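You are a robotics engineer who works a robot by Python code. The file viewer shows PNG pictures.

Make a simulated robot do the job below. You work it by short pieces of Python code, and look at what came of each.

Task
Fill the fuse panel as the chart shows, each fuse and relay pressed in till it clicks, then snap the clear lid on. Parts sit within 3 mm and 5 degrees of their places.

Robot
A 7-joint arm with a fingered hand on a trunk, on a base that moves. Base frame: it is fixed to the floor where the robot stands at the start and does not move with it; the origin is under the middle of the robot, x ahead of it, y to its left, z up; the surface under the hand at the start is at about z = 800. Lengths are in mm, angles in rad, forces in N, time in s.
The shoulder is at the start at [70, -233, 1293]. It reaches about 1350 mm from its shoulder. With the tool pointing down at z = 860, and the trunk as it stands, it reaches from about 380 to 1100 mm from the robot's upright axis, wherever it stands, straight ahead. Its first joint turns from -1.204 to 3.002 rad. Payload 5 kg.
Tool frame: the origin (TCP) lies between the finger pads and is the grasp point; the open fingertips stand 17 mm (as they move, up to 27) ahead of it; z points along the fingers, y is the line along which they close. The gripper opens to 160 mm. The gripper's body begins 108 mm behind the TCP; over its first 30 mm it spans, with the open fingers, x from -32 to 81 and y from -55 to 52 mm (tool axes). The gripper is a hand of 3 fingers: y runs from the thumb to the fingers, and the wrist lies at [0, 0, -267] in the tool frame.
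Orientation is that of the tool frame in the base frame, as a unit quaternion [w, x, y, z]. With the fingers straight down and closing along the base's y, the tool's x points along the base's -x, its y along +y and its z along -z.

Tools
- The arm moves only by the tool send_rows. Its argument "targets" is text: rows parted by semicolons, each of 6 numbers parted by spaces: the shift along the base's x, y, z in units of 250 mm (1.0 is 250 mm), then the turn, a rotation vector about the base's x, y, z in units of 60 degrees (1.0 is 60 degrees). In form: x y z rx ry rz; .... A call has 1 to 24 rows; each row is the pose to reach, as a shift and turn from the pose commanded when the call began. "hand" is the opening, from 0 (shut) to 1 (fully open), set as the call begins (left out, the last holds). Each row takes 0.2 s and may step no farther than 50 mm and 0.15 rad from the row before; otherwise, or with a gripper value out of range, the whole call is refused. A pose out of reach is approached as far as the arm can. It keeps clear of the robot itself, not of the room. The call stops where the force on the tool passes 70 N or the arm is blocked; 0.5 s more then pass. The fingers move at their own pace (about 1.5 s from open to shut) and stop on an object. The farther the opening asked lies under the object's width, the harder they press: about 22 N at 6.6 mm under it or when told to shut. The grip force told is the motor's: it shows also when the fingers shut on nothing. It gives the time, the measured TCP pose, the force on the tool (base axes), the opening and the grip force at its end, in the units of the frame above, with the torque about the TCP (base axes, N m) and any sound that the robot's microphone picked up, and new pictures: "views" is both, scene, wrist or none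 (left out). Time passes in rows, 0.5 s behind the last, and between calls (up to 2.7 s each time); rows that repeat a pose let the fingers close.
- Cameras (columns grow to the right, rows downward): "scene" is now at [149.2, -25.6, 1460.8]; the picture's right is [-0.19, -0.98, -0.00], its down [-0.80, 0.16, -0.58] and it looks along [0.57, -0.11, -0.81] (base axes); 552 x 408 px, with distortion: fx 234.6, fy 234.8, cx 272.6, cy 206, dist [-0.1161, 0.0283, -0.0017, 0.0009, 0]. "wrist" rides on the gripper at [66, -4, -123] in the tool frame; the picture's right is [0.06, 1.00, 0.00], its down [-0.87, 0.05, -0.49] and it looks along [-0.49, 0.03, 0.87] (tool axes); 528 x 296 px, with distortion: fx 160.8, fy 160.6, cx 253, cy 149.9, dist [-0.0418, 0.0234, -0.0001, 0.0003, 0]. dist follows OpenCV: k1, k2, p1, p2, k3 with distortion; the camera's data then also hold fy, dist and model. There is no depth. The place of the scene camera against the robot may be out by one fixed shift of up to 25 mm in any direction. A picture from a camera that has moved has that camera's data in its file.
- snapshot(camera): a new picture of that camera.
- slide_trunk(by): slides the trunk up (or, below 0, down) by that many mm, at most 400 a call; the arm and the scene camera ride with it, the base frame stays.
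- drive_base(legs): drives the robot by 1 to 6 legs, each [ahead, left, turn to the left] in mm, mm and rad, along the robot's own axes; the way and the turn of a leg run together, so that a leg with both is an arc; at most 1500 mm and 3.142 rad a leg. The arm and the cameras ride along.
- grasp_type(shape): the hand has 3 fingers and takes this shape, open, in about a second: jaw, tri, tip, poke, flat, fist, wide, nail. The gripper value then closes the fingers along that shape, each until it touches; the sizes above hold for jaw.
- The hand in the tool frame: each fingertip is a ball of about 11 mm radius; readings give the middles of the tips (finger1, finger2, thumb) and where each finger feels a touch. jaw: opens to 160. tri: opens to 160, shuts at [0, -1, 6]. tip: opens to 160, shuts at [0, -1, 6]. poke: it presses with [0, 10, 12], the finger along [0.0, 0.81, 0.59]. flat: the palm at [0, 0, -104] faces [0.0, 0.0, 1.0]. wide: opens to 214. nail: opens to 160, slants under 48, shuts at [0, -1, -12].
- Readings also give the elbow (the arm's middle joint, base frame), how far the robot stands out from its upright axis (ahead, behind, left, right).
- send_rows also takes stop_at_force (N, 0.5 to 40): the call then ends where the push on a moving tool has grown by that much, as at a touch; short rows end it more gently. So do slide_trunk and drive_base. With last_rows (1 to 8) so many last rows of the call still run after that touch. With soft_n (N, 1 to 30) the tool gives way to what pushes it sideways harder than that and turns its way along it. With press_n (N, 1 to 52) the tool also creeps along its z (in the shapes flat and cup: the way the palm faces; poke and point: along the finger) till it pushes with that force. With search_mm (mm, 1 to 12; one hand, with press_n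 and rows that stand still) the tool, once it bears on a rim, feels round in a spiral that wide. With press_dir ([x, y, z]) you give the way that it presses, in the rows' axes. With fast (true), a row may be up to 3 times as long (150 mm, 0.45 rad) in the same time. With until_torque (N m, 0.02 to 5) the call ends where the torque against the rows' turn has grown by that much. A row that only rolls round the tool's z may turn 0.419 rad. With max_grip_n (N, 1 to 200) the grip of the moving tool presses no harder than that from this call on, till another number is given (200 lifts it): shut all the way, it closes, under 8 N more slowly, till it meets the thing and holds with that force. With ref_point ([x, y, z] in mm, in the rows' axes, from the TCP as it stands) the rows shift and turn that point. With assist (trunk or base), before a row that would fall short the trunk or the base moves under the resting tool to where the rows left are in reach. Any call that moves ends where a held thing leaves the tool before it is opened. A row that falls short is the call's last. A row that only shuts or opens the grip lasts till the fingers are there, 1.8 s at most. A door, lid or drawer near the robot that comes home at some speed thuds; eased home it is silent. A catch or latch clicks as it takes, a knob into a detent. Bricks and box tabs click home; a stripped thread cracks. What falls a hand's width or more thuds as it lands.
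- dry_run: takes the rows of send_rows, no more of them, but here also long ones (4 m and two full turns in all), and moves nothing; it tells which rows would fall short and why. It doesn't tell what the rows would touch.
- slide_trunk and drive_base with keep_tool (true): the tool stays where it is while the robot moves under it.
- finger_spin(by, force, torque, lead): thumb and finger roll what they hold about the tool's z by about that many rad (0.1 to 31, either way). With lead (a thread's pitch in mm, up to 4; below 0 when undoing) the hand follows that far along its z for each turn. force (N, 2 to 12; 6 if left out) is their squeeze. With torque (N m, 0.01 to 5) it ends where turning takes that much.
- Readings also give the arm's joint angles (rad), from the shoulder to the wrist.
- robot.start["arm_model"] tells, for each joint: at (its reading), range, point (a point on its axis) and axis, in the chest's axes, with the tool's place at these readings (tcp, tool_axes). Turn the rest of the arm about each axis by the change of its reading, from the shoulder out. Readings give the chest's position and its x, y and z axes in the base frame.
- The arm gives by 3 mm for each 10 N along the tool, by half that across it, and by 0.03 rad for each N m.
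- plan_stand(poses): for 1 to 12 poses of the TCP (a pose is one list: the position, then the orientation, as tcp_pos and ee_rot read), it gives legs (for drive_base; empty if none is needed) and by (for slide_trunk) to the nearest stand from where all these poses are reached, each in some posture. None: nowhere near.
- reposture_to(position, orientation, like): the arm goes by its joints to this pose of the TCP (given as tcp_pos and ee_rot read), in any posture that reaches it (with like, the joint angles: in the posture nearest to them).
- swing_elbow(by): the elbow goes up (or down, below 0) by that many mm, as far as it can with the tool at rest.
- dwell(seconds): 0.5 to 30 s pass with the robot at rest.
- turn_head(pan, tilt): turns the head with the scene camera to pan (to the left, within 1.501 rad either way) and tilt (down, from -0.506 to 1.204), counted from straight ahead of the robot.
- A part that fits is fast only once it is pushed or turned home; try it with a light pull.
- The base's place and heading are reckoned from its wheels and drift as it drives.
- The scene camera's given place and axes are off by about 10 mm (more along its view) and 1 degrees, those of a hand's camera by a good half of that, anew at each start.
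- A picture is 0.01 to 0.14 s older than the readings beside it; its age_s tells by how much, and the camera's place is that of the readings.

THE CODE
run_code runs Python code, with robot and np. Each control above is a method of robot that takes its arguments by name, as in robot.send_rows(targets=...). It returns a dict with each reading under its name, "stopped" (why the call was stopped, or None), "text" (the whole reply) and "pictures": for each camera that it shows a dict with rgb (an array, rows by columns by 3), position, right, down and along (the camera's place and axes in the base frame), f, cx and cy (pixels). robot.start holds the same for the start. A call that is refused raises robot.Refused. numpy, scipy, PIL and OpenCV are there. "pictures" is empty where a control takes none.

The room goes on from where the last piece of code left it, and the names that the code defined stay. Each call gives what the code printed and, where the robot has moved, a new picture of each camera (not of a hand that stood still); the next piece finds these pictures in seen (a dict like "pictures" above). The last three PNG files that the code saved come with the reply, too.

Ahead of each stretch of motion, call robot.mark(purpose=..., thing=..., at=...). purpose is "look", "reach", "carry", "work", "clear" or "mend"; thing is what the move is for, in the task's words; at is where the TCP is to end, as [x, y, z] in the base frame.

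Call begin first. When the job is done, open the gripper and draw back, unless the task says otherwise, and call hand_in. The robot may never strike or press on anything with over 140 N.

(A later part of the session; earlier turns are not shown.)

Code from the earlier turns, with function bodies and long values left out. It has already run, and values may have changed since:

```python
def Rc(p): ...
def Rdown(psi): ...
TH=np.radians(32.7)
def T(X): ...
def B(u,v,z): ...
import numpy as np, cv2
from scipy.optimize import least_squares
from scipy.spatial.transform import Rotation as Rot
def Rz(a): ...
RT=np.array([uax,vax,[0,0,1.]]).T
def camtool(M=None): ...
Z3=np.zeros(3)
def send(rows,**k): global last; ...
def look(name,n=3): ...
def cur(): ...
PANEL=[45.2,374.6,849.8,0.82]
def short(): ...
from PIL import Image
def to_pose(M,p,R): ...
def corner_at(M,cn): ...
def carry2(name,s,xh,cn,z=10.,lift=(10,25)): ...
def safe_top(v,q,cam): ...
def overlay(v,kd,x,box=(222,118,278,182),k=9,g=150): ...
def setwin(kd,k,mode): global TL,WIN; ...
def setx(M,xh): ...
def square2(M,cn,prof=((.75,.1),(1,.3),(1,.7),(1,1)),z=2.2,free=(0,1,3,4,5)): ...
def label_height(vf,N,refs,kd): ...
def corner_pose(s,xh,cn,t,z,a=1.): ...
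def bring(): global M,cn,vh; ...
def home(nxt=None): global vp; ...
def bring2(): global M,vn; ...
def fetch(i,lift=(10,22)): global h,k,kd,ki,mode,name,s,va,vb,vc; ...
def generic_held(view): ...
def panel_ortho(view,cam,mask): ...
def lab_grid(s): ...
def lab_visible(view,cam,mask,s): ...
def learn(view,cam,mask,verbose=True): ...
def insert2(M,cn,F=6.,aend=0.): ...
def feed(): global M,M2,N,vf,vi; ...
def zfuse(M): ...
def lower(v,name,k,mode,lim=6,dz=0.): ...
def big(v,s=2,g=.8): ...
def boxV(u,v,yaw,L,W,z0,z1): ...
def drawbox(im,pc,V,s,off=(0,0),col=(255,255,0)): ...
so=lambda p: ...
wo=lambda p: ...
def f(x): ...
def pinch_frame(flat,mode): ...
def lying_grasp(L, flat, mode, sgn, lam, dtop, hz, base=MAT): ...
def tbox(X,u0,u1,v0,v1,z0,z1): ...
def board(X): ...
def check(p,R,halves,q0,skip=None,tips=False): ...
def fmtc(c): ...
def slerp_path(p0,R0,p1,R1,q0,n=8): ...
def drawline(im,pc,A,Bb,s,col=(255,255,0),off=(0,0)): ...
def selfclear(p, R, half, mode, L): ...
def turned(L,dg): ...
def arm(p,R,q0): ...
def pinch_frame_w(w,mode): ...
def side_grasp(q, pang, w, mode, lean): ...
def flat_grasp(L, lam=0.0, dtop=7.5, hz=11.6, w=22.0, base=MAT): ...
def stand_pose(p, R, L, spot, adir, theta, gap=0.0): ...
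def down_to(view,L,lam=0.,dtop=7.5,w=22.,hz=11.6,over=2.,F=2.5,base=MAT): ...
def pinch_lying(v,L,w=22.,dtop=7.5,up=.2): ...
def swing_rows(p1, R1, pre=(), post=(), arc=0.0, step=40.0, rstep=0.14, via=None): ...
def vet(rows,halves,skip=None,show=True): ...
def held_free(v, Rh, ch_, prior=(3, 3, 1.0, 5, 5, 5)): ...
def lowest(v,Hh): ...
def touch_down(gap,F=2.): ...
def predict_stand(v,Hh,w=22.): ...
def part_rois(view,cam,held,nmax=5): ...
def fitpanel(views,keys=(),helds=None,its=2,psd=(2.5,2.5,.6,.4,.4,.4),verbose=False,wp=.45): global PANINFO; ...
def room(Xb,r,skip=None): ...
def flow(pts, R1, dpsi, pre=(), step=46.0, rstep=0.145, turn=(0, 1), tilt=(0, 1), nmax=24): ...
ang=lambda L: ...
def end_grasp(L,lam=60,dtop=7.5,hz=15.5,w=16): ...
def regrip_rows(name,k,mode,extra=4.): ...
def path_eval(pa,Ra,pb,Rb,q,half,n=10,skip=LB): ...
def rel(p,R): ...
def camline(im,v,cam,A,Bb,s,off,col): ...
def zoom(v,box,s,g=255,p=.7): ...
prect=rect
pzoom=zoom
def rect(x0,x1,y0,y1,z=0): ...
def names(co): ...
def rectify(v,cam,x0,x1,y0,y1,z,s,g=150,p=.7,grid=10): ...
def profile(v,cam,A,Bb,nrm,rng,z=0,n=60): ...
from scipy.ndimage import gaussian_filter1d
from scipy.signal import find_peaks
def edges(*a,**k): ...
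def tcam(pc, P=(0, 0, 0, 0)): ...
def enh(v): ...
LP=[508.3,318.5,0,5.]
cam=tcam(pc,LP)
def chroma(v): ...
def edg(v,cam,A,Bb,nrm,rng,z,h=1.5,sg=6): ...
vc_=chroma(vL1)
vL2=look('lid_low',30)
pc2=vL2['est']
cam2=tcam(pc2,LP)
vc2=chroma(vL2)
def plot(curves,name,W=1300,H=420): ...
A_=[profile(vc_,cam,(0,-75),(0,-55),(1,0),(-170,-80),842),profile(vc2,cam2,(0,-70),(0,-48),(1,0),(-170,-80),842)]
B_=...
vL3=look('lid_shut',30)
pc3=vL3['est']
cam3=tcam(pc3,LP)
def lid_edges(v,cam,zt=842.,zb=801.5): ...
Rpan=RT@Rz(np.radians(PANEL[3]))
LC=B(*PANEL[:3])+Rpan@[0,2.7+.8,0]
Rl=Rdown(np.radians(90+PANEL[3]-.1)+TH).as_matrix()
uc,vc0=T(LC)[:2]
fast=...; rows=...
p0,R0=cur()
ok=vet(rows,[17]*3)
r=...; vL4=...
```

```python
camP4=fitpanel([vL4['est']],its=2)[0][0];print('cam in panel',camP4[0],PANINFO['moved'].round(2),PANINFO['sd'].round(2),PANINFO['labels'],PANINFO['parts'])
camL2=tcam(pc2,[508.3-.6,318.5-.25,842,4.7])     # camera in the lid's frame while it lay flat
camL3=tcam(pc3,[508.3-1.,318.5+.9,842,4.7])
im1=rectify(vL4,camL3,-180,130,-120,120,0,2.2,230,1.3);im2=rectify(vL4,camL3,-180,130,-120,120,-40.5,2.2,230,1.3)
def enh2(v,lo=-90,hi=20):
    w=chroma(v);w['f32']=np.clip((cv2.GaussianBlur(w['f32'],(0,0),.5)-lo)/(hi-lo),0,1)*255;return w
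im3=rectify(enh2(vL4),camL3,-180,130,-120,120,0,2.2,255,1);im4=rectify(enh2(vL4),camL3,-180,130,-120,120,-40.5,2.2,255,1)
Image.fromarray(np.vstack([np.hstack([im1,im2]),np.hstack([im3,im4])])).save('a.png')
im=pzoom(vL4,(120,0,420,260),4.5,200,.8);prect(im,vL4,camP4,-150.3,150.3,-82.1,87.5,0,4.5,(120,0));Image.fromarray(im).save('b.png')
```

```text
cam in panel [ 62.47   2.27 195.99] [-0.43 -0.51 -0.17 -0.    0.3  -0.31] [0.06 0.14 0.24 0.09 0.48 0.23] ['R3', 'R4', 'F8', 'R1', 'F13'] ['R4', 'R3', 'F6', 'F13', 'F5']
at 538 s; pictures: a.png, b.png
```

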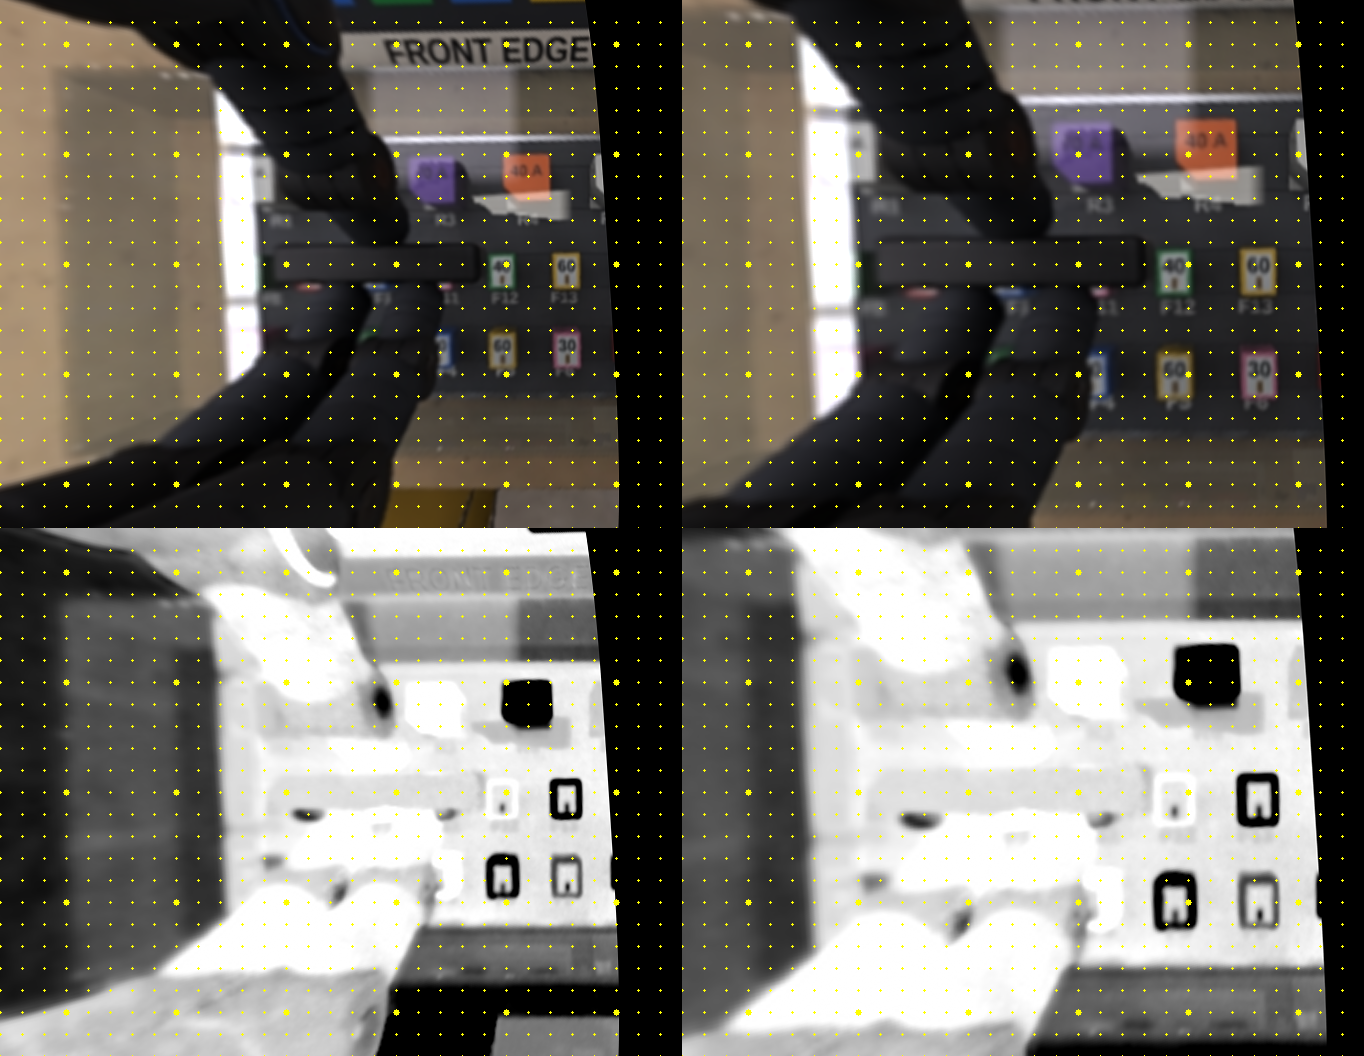

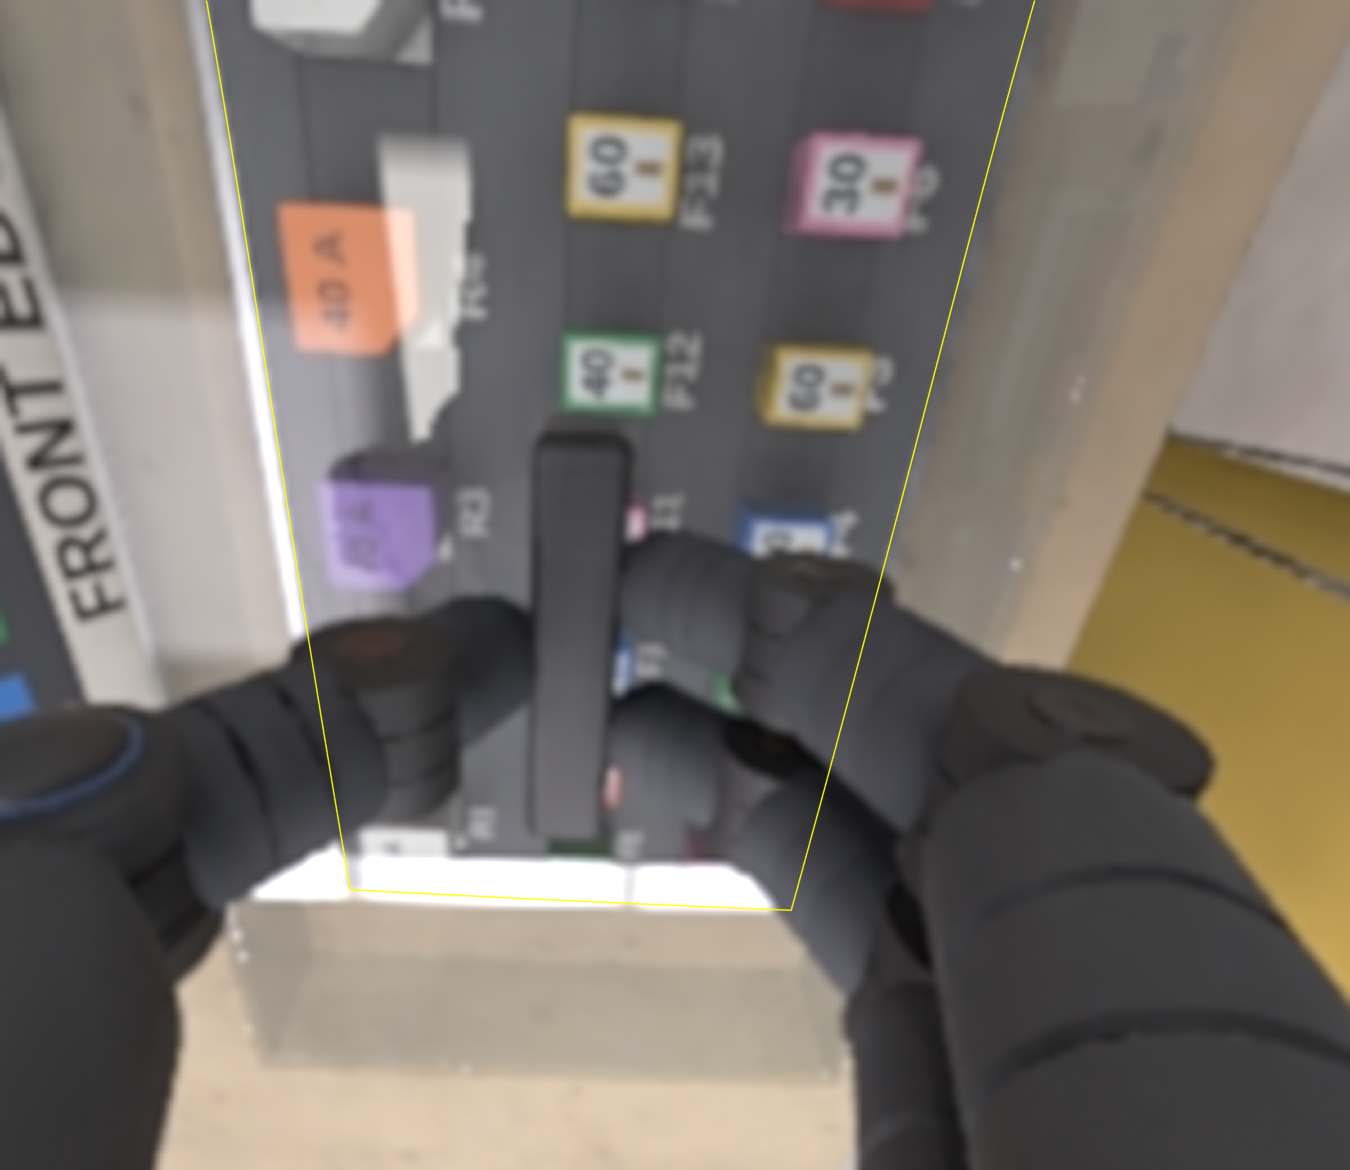

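```python
ZB=-40.5
EDG=[]  # name, A, B, normal, nominal offset, z, channel, sign
for x0,x1 in ((-145,-120),(15,50),(55,85)):
    EDG+=[('TB',(x0,0),(x1,0),(0,1),88.4,0,'c',-1)]
for x0,x1 in ((10,35),(35,60),(60,85)):
    EDG+=[('TF',(x0,0),(x1,0),(0,-1),88.4,0,'c',-1)]
for x0,x1 in ((15,45),(55,75),(75,98)):
    EDG+=[('BB',(x0,0),(x1,0),(0,1),86.1,ZB,'c',1),('BF',(x0,0),(x1,0),(0,-1),86.1,ZB,'c',1)]
for y0_,y1_ in ((-70,-40),(-40,0),(0,40),(40,75)):
    EDG+=[('FT',(0,y0_),(0,y1_),(-1,0),149.,0,'c',-1),('FB',(0,y0_),(0,y1_),(-1,0),149.3,ZB,'c',1)]
EDG+=[('Hf',(0,-4),(0,4),(-1,0),39.,18,'g',1),('Hn',(0,-4),(0,4),(1,0),38.6,18,'g',-1),('Hb',(22,0),(35,0),(0,1),7.9,18,'g',1),('Hs',(26,0),(36,0),(0,-1),7.9,18,'g',1),('Hb',(-36,0),(-20,0),(0,1),7.9,18,'g',1)]
def edge_pts(v,cam,win=7):
    w=chroma(v);out=[]
    for nm,A,Bb,nr,off,z,chn,sg in EDG:
        wn=win*(1.6 if nm[0]=='F' else .35 if nm[0]=='H' else .7)
        ts,g=profile(w if chn=='c' else v,cam,A,Bb,nr,(off-wn-3,off+wn+3),z);d=sg*gaussian_filter1d(g,{'F':16,'H':3}.get(nm[0],7),order=1)*10
        pk,_=find_peaks(d[30:-30],height=.4);pk+=30
        if len(pk)==0: out.append(None);continue
        i=pk[np.argmax(d[pk]/(1+((ts[pk]-off)/wn)**2*2))];P_=np.r_[(np.array(A)+Bb)/2+np.array(nr)*ts[i],z];out.append((ts[i],d[i],(P_-cam[0])@cam[1]))
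    return out
E2=edge_pts(vL2,camL2);E3=edge_pts(vL3,camL3);E4=edge_pts(vL4,camL3)
for e_,a2,a3,a4 in zip(EDG,E2,E3,E4): print(e_[0],e_[1],e_[2],[None if x is None else (round(float(x[0]),1),round(float(x[1]),1)) for x in (a2,a3,a4)])
```

```text
TB (-145, 0) (-120, 0) [(86.6, 4.7), (87.1, 5.1), (87.1, 3.9)]
TB (15, 0) (50, 0) [(88.7, 13.8), (89.4, 14.0), (90.5, 6.3)]
TB (55, 0) (85, 0) [(88.6, 8.7), (89.5, 9.5), (90.9, 2.8)]
TF (10, 0) (35, 0) [(88.1, 8.3), (88.3, 8.3), (87.1, 8.5)]
TF (35, 0) (60, 0) [(88.3, 9.4), (88.5, 9.5), (87.2, 9.1)]
TF (60, 0) (85, 0) [(88.4, 11.9), (88.7, 11.6), (87.1, 10.0)]
BB (15, 0) (45, 0) [(86.2, 2.8), (86.2, 3.3), (87.6, 1.8)]
BF (15, 0) (45, 0) [(86.1, 2.6), (84.6, 3.7), (84.6, 2.5)]
BB (55, 0) (75, 0) [(86.4, 3.0), (86.4, 3.8), (87.9, 3.4)]
BF (55, 0) (75, 0) [(85.9, 5.6), (85.3, 7.7), (84.2, 3.2)]
BB (75, 0) (98, 0) [(86.3, 2.9), (86.6, 4.0), (87.9, 4.6)]
BF (75, 0) (98, 0) [(85.6, 6.2), (85.2, 8.2), (83.9, 2.9)]
FT (0, -70) (0, -40) [(148.6, 3.0), (148.0, 3.1), (147.2, 1.9)]
FB (0, -70) (0, -40) [None, (150.5, 0.6), (146.5, 1.0)]
FT (0, -40) (0, 0) [(148.3, 3.3), (148.5, 3.2), (148.7, 2.3)]
FB (0, -40) (0, 0) [None, None, (149.6, 1.2)]
FT (0, 0) (0, 40) [(148.9, 3.0), (149.6, 3.3), (150.2, 2.0)]
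FB (0, 0) (0, 40) [(150.9, 0.9), (149.9, 1.1), (148.8, 1.1)]
FT (0, 40) (0, 75) [(148.9, 3.5), (149.4, 3.5), (151.2, 2.5)]
FB (0, 40) (0, 75) [(149.8, 1.3), (149.4, 1.4), (150.2, 1.3)]
Hf (0, -4) (0, 4) [(39.0, 8.1), (39.2, 10.5), None]
Hn (0, -4) (0, 4) [(38.7, 7.0), (39.0, 6.6), (39.2, 8.9)]
Hb (22, 0) (35, 0) [(8.0, 23.7), (7.9, 26.1), (8.0, 20.3)]
Hs (26, 0) (36, 0) [(7.9, 27.6), (8.0, 26.8), (7.8, 30.2)]
Hb (-36, 0) (-20, 0) [(8.1, 19.3), (7.9, 16.6), (8.0, 10.8)]
at 538 s; pictures: none, as the robot has not moved
```

```python
CAL={'TF':88.3,'BB':86.3,'BF':85.9,'FT':148.7,'FB':149.8,'Hf':39.0,'Hn':38.7,'Hb':8.0,'Hs':7.9}
def fit_lid(E,cam0,skip=(),show=True):
    # camera pose in the lid's frame
    def mv(x):
        W=Rot.from_rotvec(np.radians(x[3:])).as_matrix();c0=np.array([0,0,13.]);return W.T@(cam0[0]-c0-x[:3])+c0,W.T@cam0[1]
    def f(x):
        o,R=mv(x);out=[]
        for i,(e_,m_) in enumerate(zip(EDG,E)):
            if m_ is None or i in skip: continue
            nm,A,Bb,nr,off,z,chn,sg=e_;dr=R@m_[2];P_=o+dr*(z-o[2])/dr[2]
            off=CAL.get(nm,86.6 if A[0]<0 else 88.65);sd={'TB':.8,'TF':.3,'BB':.3,'BF':.4,'FT':.5,'FB':.8}.get(nm,.2)
            out.append((P_[:2]@nr-off)/sd)
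        return np.r_[out,x/[2,2,1.,4,3,3]]
    s_=least_squares(f,np.zeros(6),loss='soft_l1',f_scale=1.5);sd=np.sqrt(np.diag(np.linalg.inv(s_.jac.T@s_.jac)))
    if show: print('lid moved',s_.x.round(2),'sd',sd.round(2),'res',s_.fun.round(1))
    return mv(s_.x)
camL3f=fit_lid(E3,camL3);camL4=fit_lid(E4,camL3)
NECK=np.array([0,2.7,0])
def lid_in_panel(camL,camP):
    Rlp=camP[1]@camL[1].T;t=camP[0]-Rlp@camL[0];rim=t+Rlp@[0,0,ZB]-NECK
    print('rim centre',rim.round(2),'turn',np.degrees(Rot.from_matrix(Rlp).as_rotvec()).round(2),'corners z',[round((t+Rlp@[x,y,ZB])[2],1) for x in (-151,151) for y in (-86,86)]);return Rlp,t
Rlp,tlp=lid_in_panel(camL4,camP4)
lid_in_panel(camL4,tcam(vL4['est'],PANEL))
for nm_,cl in (('flat',camL2),('shut',camL3f),('carried',camL4)):
    ot,Rt=camtool();Rtl=cl[1]@Rt.T;print(nm_,'tool in lid',(cl[0]-Rtl@ot).round(2),np.degrees(Rot.from_matrix(Rtl@np.diag([1,-1,-1.])).as_rotvec()).round(2))
im=pzoom(vL4,(120,0,420,260),4.5,200,.8);prect(im,vL4,camL4,-152.5,152.5,-89,89,0,4.5,(120,0));prect(im,vL4,camL4,-149.8,149.8,-86.1,86.1,ZB,4.5,(120,0),(255,0,255));prect(im,vL4,camL4,-39,39,-8,8,18,4.5,(120,0),(0,255,255));Image.fromarray(im).save('b.png')
```

```text
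lid moved [ 0.16 -0.14  0.15  0.23  0.03 -0.  ] sd [0.2  0.11 0.18 0.13 0.07 0.16] res [ 0.3  0.6  0.8  0.2  0.9  1.6 -1.4 -2.8 -0.7 -1.1 -0.  -1.3 -1.1  1.  -0.6  1.1 -0.2  0.2 -1.   0.8  0.6 -0.  -0.6 -0.   0.1 -0.1  0.2  0.1  0.  -0. ]
lid moved [ 0.46 -0.01  0.11  0.81  0.12  0.25] sd [0.2  0.12 0.16 0.13 0.07 0.16] res [-0.2  0.8  1.1 -0.5  0.3  0.5 -0.8  0.4 -0.2 -0.2 -0.4 -0.6 -0.5 -2.9  0.5  0.1  1.3 -2.   1.3 -1.3 -0.1 -0.5 -0.5  0.7  0.2 -0.   0.1  0.2  0.   0.1]
rim centre [-2.37  2.59 24.84] turn [ 0.71  0.94 -0.34] corners z [np.float64(26.3), np.float64(28.4), np.float64(21.3), np.float64(23.4)]
rim centre [-2.    3.17 25.09] turn [ 0.71  0.86 -0.25] corners z [np.float64(26.3), np.float64(28.4), np.float64(21.8), np.float64(23.9)]
flat tool in lid [ 0.56 -0.15 21.32] [ 0.21 -0.11  0.06]
shut tool in lid [ 0.95 -1.07 20.57] [-0.06 -0.22  0.03]
carried tool in lid [ 0.64 -1.13 20.62] [-0.65 -0.31 -0.22]
at 538 s; pictures: b.png
```

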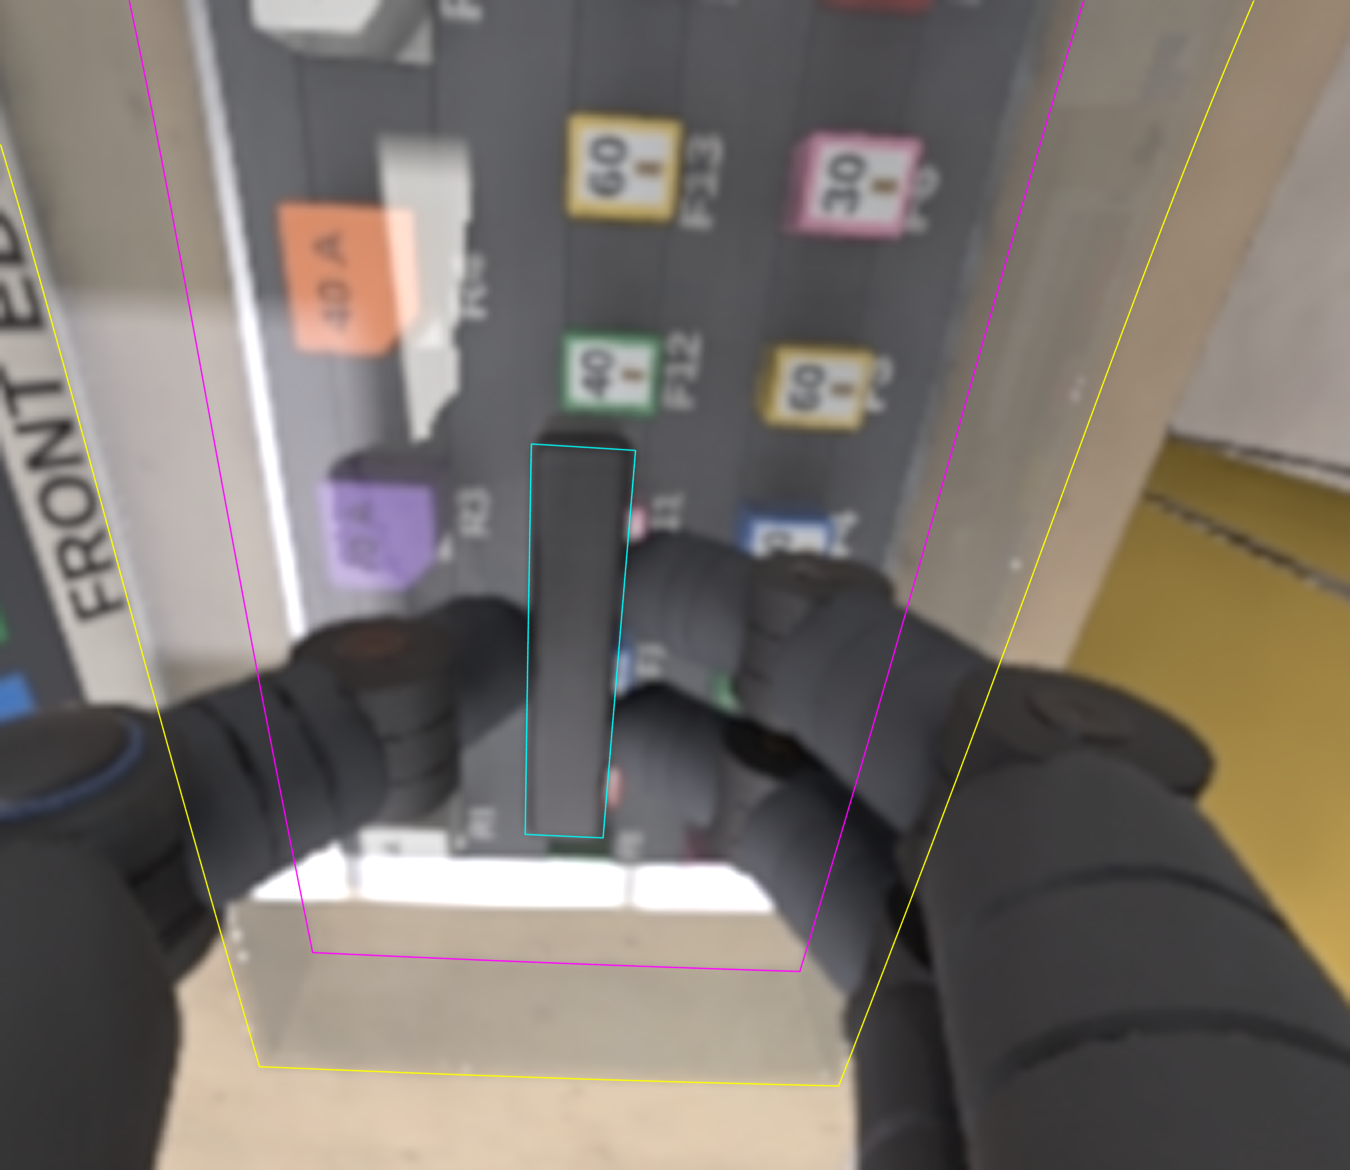

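```python
def lid_move(v,camL,camP,rim,tilt):
    # tool shift and turn (base axes) that bring the rim's centre to rim (from the neck's centre) with this tilt
    ot,Rt=camtool();Rtl=camL[1]@Rt.T;ptl=camL[0]-Rtl@ot;Rtp=camP[1]@Rt.T;ptp=camP[0]-Rtp@ot
    W=Rot.from_rotvec(np.radians(tilt)).as_matrix();t=NECK+np.array(rim)-W@[0,0,ZB]
    Rb=Rc(v['est'])@camP[1].T
    return Rb@(t+W@ptl-ptp),Rb@Rot.from_matrix(W@Rtl@Rtp.T).as_rotvec()
dl,wl=lid_move(vL4,camL4,camP4,[1.6,-1.6,7.5],[1.3,1.0,0]);print(RT.T@dl,np.degrees(RT.T@wl))
rows=[(np.r_[dl[:2]*a_,dl[2]*b_],wl*a_) for a_,b_ in ((.6,.15),(1,.45),(1,.8),(1,1))]
r=send(rows,stop_at_force=4);short();print(r['ft_torque'])
def lid_look(nm,camL):
    v=look(nm,20);cP=fitpanel([v['est']],its=2)[0][0];print('cam in panel',cP[0],PANINFO['moved'].round(2),PANINFO['labels'],PANINFO['parts'])
    E=edge_pts(v,camL,5);cL=fit_lid(E,camL);lid_in_panel(cL,cP)
    im=pzoom(v,(120,0,420,260),4.5,200,.8);prect(im,v,cP,-150.3,150.3,-82.1,87.5,0,4.5,(120,0));prect(im,v,cL,-149.8,149.8,-86.1,86.1,ZB,4.5,(120,0),(255,0,255));prect(im,v,cL,-152.5,152.5,-89,89,0,4.5,(120,0),(0,255,255));Image.fromarray(im).save('b.png')
    return v,cL,cP
vL5,camL5,camP5=lid_look('lid_near',camL4)
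```

```text
[  4.15  -4.74 -17.36] [0.59 0.06 0.33]
t 539.0 stop  uvz [ 48.9  373.07 919.03] psi 90.8 F [ 0.1  0.2 -2.9] w 10.8 gf 20.0 q7 -0.113 elbow u 448 heard None touch [[14.7, 8.1, 7.0], [-14.8, 7.7, 6.4], [-0.1, -8.6, 5.7]]
[-0.01, 0.0, -0.03]
cam in panel [ 68.18  -2.75 177.73] [-0.48 -0.84 -0.12 -0.01  2.27  0.1 ] ['R3', 'R4', 'F8', 'R1', 'F13'] ['R4', 'R3', 'F6', 'F13', 'F5']
lid moved [ 0.09  0.13  0.24  1.01  0.87 -0.12] sd [0.18 0.12 0.17 0.14 0.07 0.19] res [-1.5 -0.5 -0.9 -0.3  0.   0.3  0.1  0.6 -0.  -0.6  0.7  1.9 -0.7  1.  -2.6  0.4 -1.3 -0.6 -0.4  0.4  0.8  0.5  0.   0.1  0.2  0.3  0.3 -0. ]
rim centre [ 1.   -0.75  7.51] turn [2.15 2.35 0.14] corners z [np.float64(10.5), np.float64(16.9), np.float64(-1.9), np.float64(4.5)]
at 539 s; pictures: scene, wrist, b.png
```

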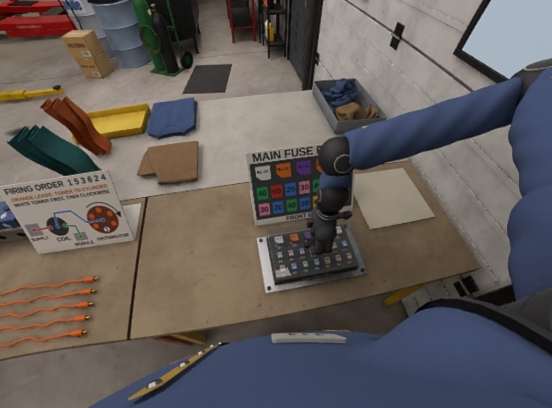

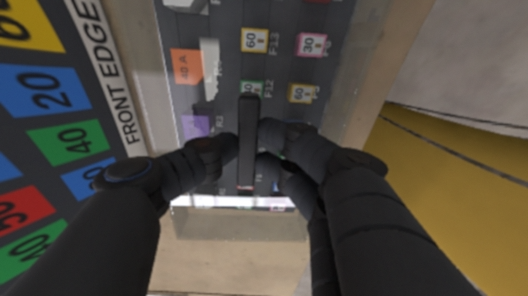

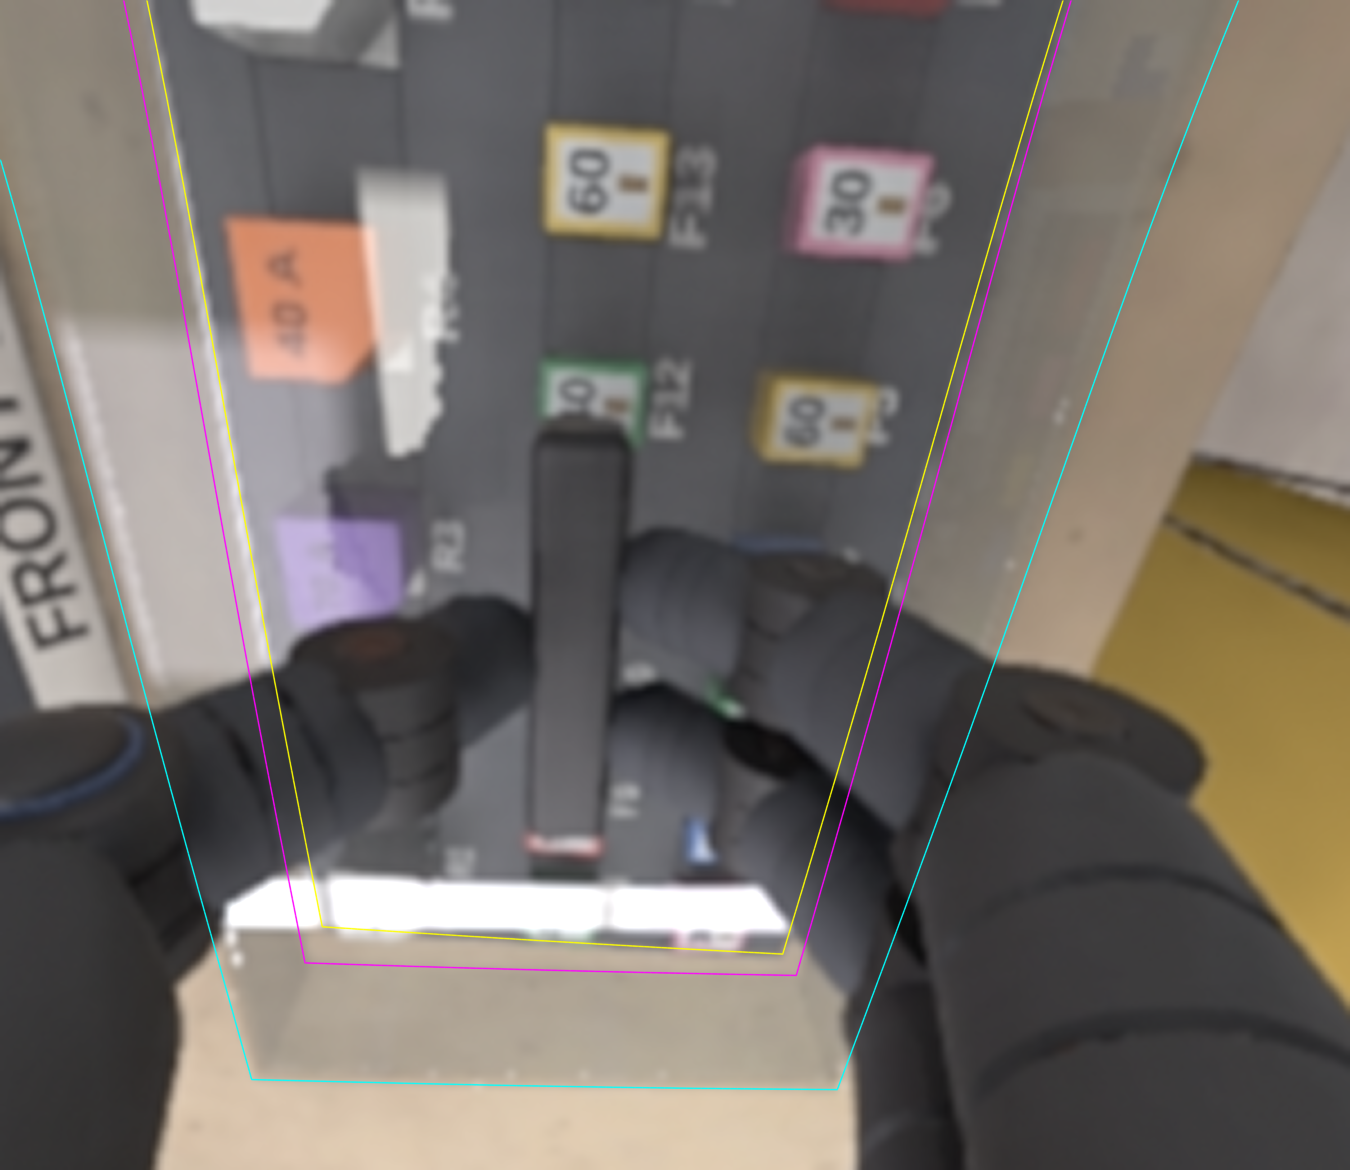

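```python
lid_in_panel(camL5,tcam(vL5['est'],PANEL))
vL6,camL6,camP6=lid_look('lid_near',camL5);lid_in_panel(camL6,tcam(vL6['est'],PANEL))
E6=edge_pts(vL6,camL6,5)
print([(e_[0],None if x is None else round(float(x[0]),1)) for e_,x in zip(EDG,E6)])
cA=tcam(vL6['est'],PANEL);w6=chroma(vL6)
for nm_,cP in (('fit',camP6),('arm',cA)):
    print(nm_,[('back',x0,edg(vL6,cP,(x0,0),(x0+25,0),(0,1),(83,92),0,6,4),'front',edg(vL6,cP,(x0,0),(x0+25,0),(0,1),(-88,-78),0,2,4)) for x0 in (10,45,85)])
    print('   left',edg(w6,cP,(0,-70),(0,-58),(1,0),(-162,-140),0,2,8),edg(w6,cP,(0,-35),(0,-15),(1,0),(-162,-140),0,2,8))
Image.fromarray(rectify(vL6,camP6,-190,140,-110,115,0,4,230,.9)).save('a.png')
```

```text
rim centre [1.4  0.07 8.06] turn [2.15 1.7  0.12] corners z [np.float64(9.3), np.float64(15.8), np.float64(0.4), np.float64(6.8)]
cam in panel [ 68.21  -2.74 177.7 ] [-0.52 -0.8  -0.09 -0.01  2.3   0.1 ] ['R3', 'R4', 'F8', 'R1', 'F13'] ['R4', 'R3', 'F6', 'F13', 'F5']
lid moved [-0.06 -0.02  0.02 -0.04 -0.    0.03] sd [0.18 0.12 0.17 0.14 0.07 0.18] res [-1.2 -0.4 -0.9 -0.3  0.1  0.1  0.2  0.5  0.1 -0.6  1.1  1.8 -0.5  0.7 -2.5  0.3 -1.2 -0.6 -0.4  0.3  0.7  0.4 -0.  -0.   0.  -0.  -0.   0. ]
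rim centre [ 0.95 -0.8   7.51] turn [2.11 2.35 0.16] corners z [np.float64(10.5), np.float64(16.9), np.float64(-1.9), np.float64(4.5)]
rim centre [ 1.39 -0.02  8.03] turn [2.11 1.69 0.15] corners z [np.float64(9.3), np.float64(15.7), np.float64(0.4), np.float64(6.7)]
[('TB', 85.6), ('TB', 88.3), ('TB', 87.9), ('TF', 88.2), ('TF', 88.3), ('TF', 88.3), ('BB', 86.4), ('BF', None), ('BB', 86.5), ('BF', None), ('BB', 86.3), ('BF', None), ('FT', 148.4), ('FB', 150.7), ('FT', 149.6), ('FB', 149.4), ('FT', 149.1), ('FB', 147.9), ('FT', 148.8), ('FB', 148.9), ('Hf', 38.9), ('Hn', 38.7), ('Hb', 8.1), ('Hs', 8.1), ('Hb', 8.1)]
fit [('back', 10, [(87.0, 24.0), (89.6, -16.3)], 'front', [(-82.0, -6.1)]), ('back', 45, [(86.8, 32.1), (89.3, -20.1)], 'front', [(-85.1, -2.9), (-82.1, -3.5)]), ('back', 85, [(86.7, 14.5)], 'front', [(-82.4, -6.1)])]
   left [(-151.3, 6.9), (-141.7, 2.7)] [(-149.6, 9.6)]
arm [('back', 10, [(88.2, 24.0), (90.8, -16.2)], 'front', [(-81.6, -6.1)]), ('back', 45, [(88.1, 31.9), (90.6, -20.2)], 'front', [(-84.9, -2.9), (-81.9, -3.6)]), ('back', 85, [(88.3, 15.2)], 'front', [(-82.4, -5.9)])]
   left [(-149.1, 7.1)] [(-147.7, 9.8)]
at 539 s; pictures: b.png, a.png
```

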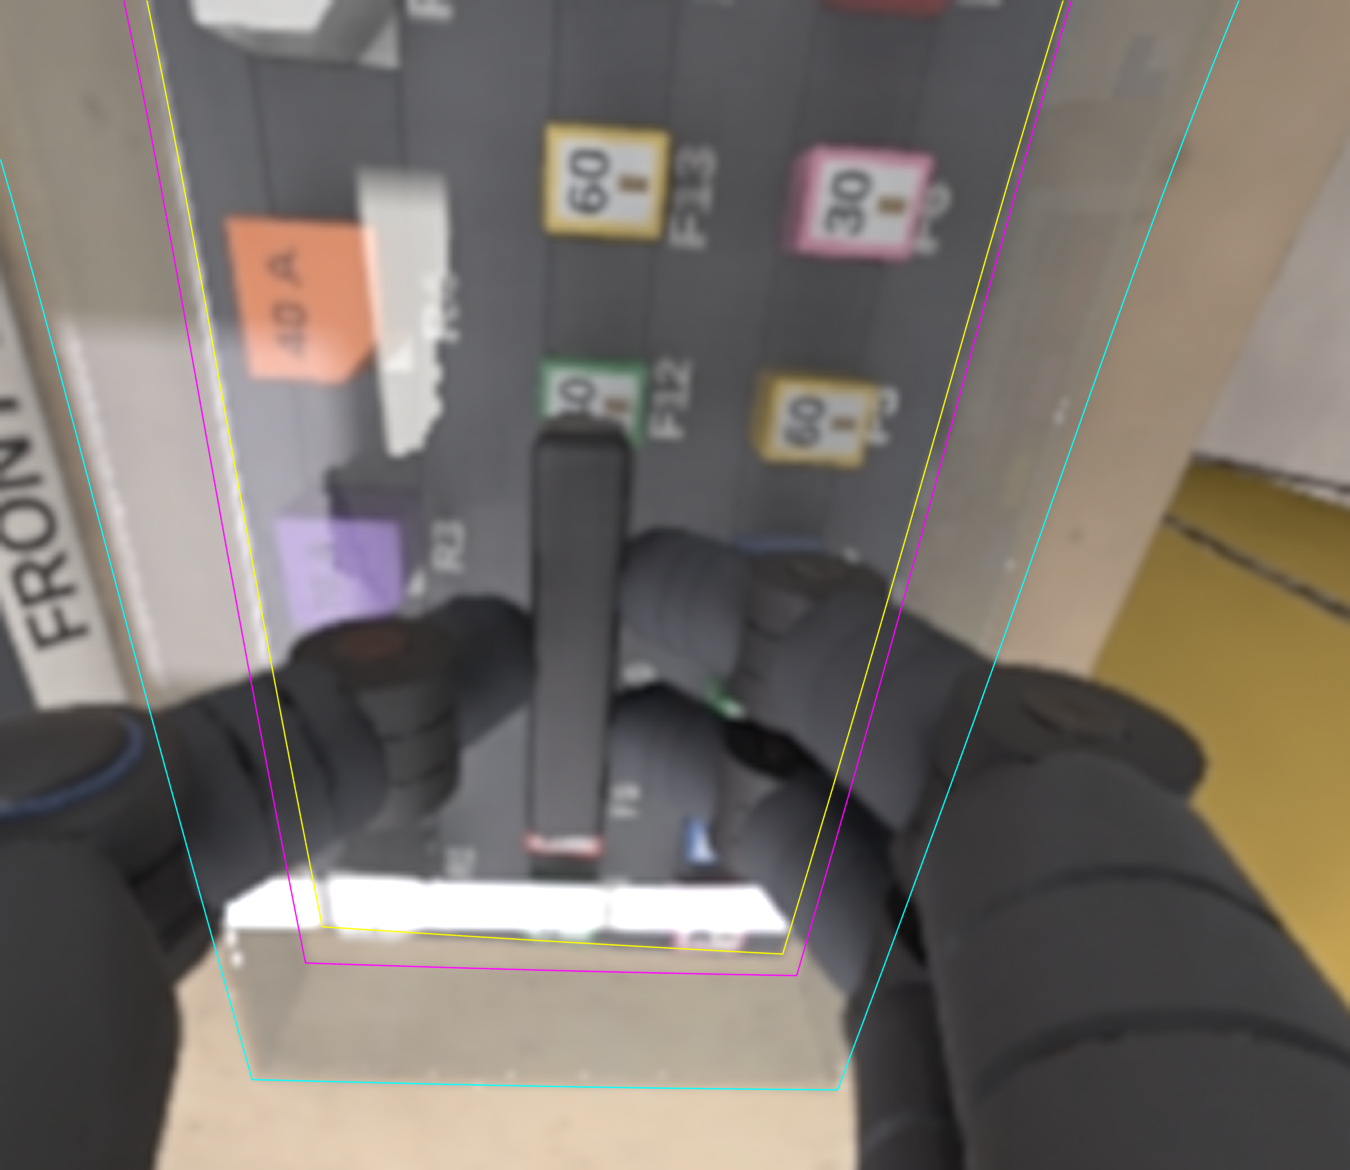

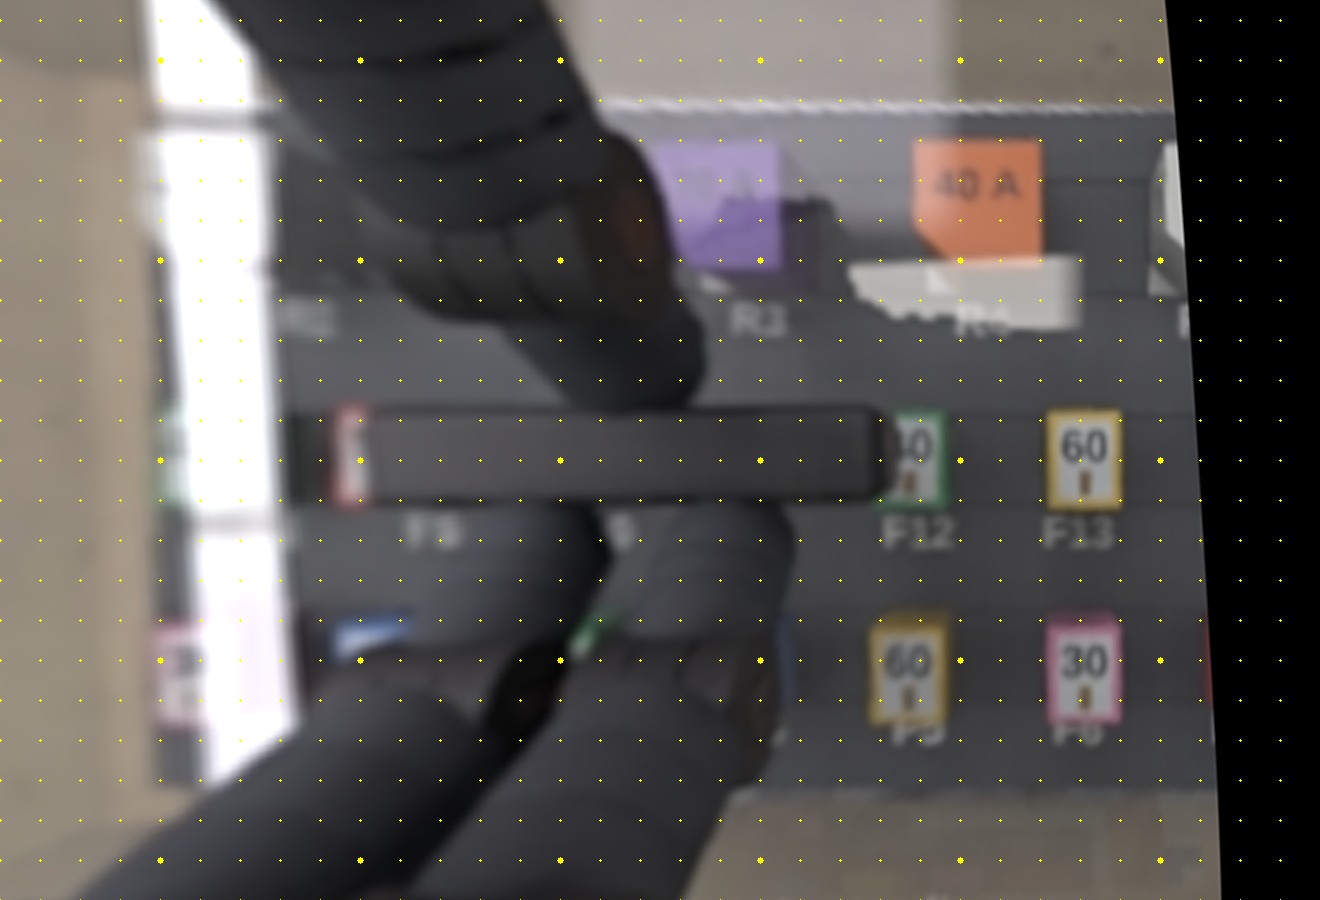

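```python
cM=((camP6[0]+cA[0])/2,Rot.from_matrix([camP6[1],cA[1]]).mean().as_matrix());cM=(np.r_[cM[0][0],(2*camP6[0][1]+cA[0][1])/3,cM[0][2]],cM[1])
lid_in_panel(camL6,cM)
path=[([1.1,-.6,5.6],[2.1,2.,.1]),([.7,-.3,3.8],[2.,1.9,.05]),([0,.1,2.2],[1.8,1.7,0]),([-.2,.2,0],[1.5,1.3,0]),([-.2,.2,-2.5],[1.1,.9,0]),([-.1,.1,-5],[.6,.5,0]),([0,0,-7.5],[.2,.15,0]),([0,0,-9.5],[0,0,0])]
rows=[lid_move(vL6,camL6,cM,a_,b_) for a_,b_ in path]
print([(RT.T@d_).round(1).tolist() for d_,w_ in rows])
r=send(rows,stop_at_force=6);short();print(r['ft_torque'],r['fingertips'])
vL7,camL7,camP7=lid_look('lid_in',camL6);lid_in_panel(camL7,tcam(vL7['est'],PANEL))
```

```text
rim centre [ 1.17 -0.54  7.77] turn [2.11 2.02 0.16] corners z [np.float64(9.9), np.float64(16.3), np.float64(-0.7), np.float64(5.6)]
[[-0.1, -0.1, -2.2], [-0.6, 0.3, -4.0], [-1.5, 0.9, -5.5], [-2.1, 1.3, -7.7], [-2.5, 1.8, -10.2], [-2.9, 2.2, -12.7], [-3.1, 2.5, -15.2], [-3.3, 2.7, -17.1]]
t 541.0 stop  uvz [ 45.59 375.77 902.07] psi 90.8 F [-0.8  1.7 -1.1] w 10.9 gf 19.6 q7 -0.096 elbow u 434 heard None touch [[14.6, 8.3, 6.7], [-15.0, 7.9, 6.1], [0.1, -8.1, 5.0]]
[0.05, 0.02, -0.01] [[15.9, 16.3, 7.3], [-15.0, 16.0, 6.0], [-0.4, -17.0, 3.8]]
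cam in panel [ 58.9    3.29 163.46] [-0.47 -0.84 -1.1   0.   -0.06 -0.27] ['R3', 'R4', 'F9', 'F8', 'R1', 'F13'] ['R4', 'F6', 'R3', 'F13', 'R1']
lid moved [-0.18  0.06  0.24  0.25  0.85 -0.29] sd [0.2  0.11 0.22 0.14 0.09 0.18] res [ -0.8  -0.7  -1.2  -0.6   0.2   0.3   0.6   0.2   0.2 -12.7   0.9  -0.    0.    0.    0.3   0.3   0.2  -0.1   0.    0.2   0.1   0.3  -0.1]
rim centre [-1.1   0.28 -9.57] turn [ 0.56  0.46 -0.22] corners z [np.float64(-9.2), np.float64(-7.5), np.float64(-11.6), np.float64(-9.9)]
rim centre [-0.64  1.16 -8.49] turn [ 0.56  0.48 -0.14] corners z [np.float64(-8.1), np.float64(-6.4), np.float64(-10.6), np.float64(-8.9)]
at 541 s; pictures: scene, wrist, b.png
```

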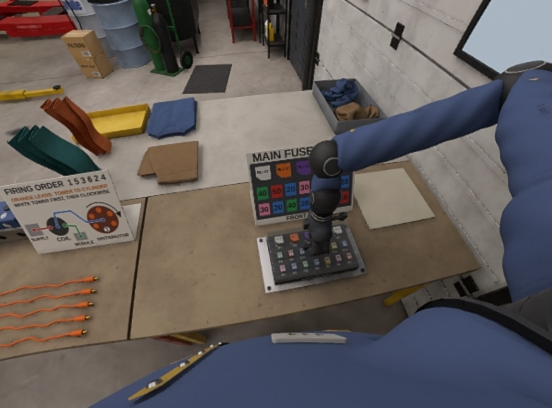

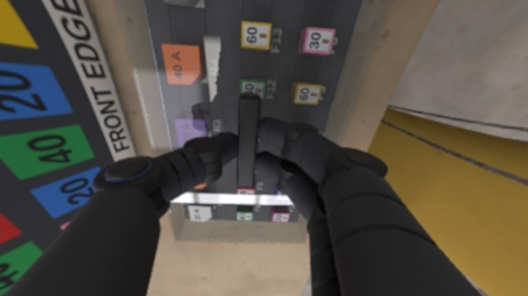

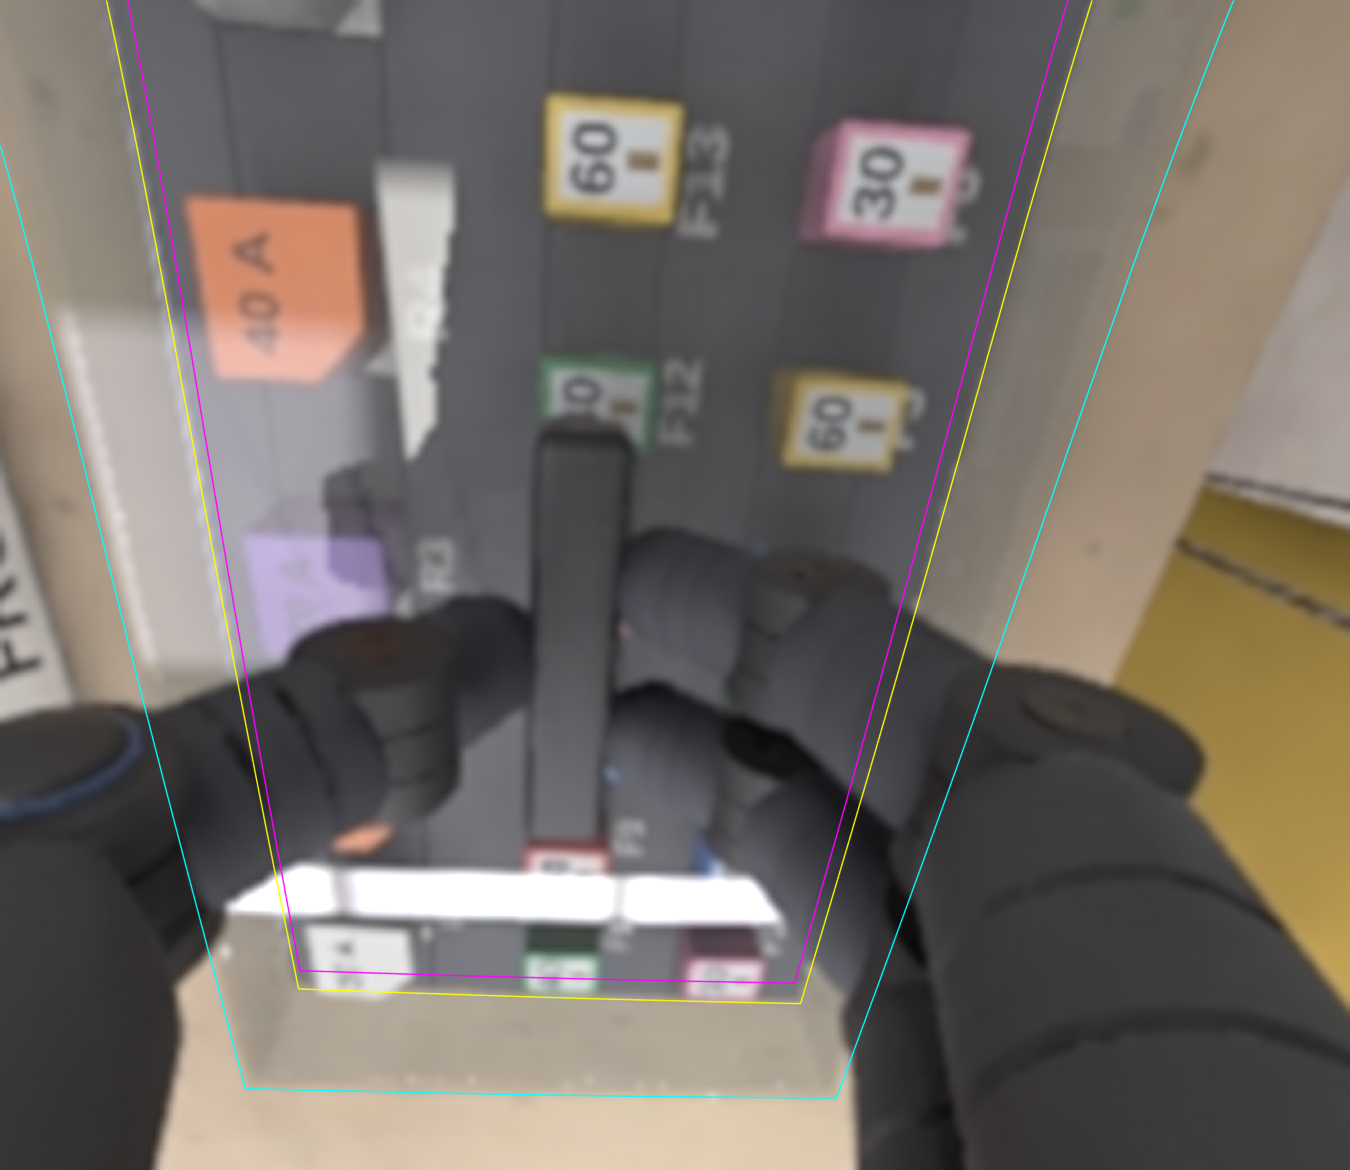

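```python
robot.mark(purpose='work',thing='clear lid: press it home',at=B(45.6,375.8,896).tolist())
rows=[(np.array([0,0,-2.5*(i+1)]),Z3) for i in range(8)]
r=send(rows,stop_at_force=30);short();print(r['ft_torque'],r['fingertips']);print(r['text'])
vL8,camL8,camP8=lid_look('lid_pressed',camL7);lid_in_panel(camL8,tcam(vL8['est'],PANEL))
```

```text
t 542.9 stop stopped in row 7: the force on the tool changed by uvz [ 43.18 377.5  900.1 ] psi 90.8 F [-2.   2.4  2.3] w 11.4 gf 20.4 q7 -0.099 elbow u 432 heard snap touch [[14.5, 8.1, 6.3], [-15.1, 8.0, 5.2], [0.5, -8.2, 3.4]]
[0.02, 0.01, -0.03] [[14.6, 14.4, 6.8], [-15.0, 16.0, 6.0], [-0.4, -17.0, 3.8]]
t: 542.9
tcp_pos: [341.0, 167.6, 900.1]
ee_rot: [0.016, 0.881, -0.473, 0.007]
force: [0.9, 3.0, 2.3]
ft_torque: [0.02, 0.01, -0.03]
gripper_width: 11.4
finger_force: 20.4
shape: tip
fingertips: [[14.6, 14.4, 6.8], [-15.0, 16.0, 6.0], [-0.4, -17.0, 3.8]]
touch: [[14.5, 8.1, 6.3], [-15.1, 8.0, 5.2], [0.5, -8.2, 3.4]]
joint angles: [1.456, 0.792, -2.016, 2.306, -1.253, -0.391, -0.099]
elbow: [569.2, -148.1, 1406.3]
joints allow a turn about the tool's z of: [3.142, -2.793]
trunk travel left (down, up): [-860.0, 80.0]
robot x, y, heading: [-169.7, 93.8, 0.584]
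stands out: [585.0, 280.0, 280.0, 708.0]
chest position: [-162.8, 92.0, 1469.1]
chest axes: [[0.8339, 0.5519, -0.0039], [-0.5519, 0.8339, 0.0039], [0.0054, -0.0011, 1.0]]
head pan, tilt: [-0.195, 0.946]
heard: snap
stopped in row 7: the force on the tool changed by as much as was asked; the commanded pose now lies on the row's line, as far along as the tool got
cam in panel [ 58.71   3.34 161.8 ] [ 0.1  -1.03  0.45  0.36  0.69 -0.01] ['R3', 'R4', 'F9', 'F8', 'R1', 'F13'] ['R4', 'F6', 'R3', 'F13', 'R1']
lid moved [-0.02  0.16 -0.15 -0.73 -0.26 -0.17] sd [0.21 0.12 0.3  0.19 0.12 0.17] res [-0.5  0.4  0.2  0.3  0.8  1.3 -9.5 -6.8 -9.8  0.6 -1.2 -9.   1.4 -0.   1.1 -0.   0.1 -0.6  0.3 -0.   0.1 -0.2 -0.2 -0.1 -0.1]
rim centre [ -1.96   0.68 -11.08] turn [ 0.13  0.49 -0.35] corners z [np.float64(-10.0), np.float64(-9.6), np.float64(-12.6), np.float64(-12.2)]
rim centre [ -2.02   1.69 -11.46] turn [ 0.03  0.3  -0.35] corners z [np.float64(-10.7), np.float64(-10.6), np.float64(-12.3), np.float64(-12.2)]
at 543 s; pictures: scene, wrist, b.png
```

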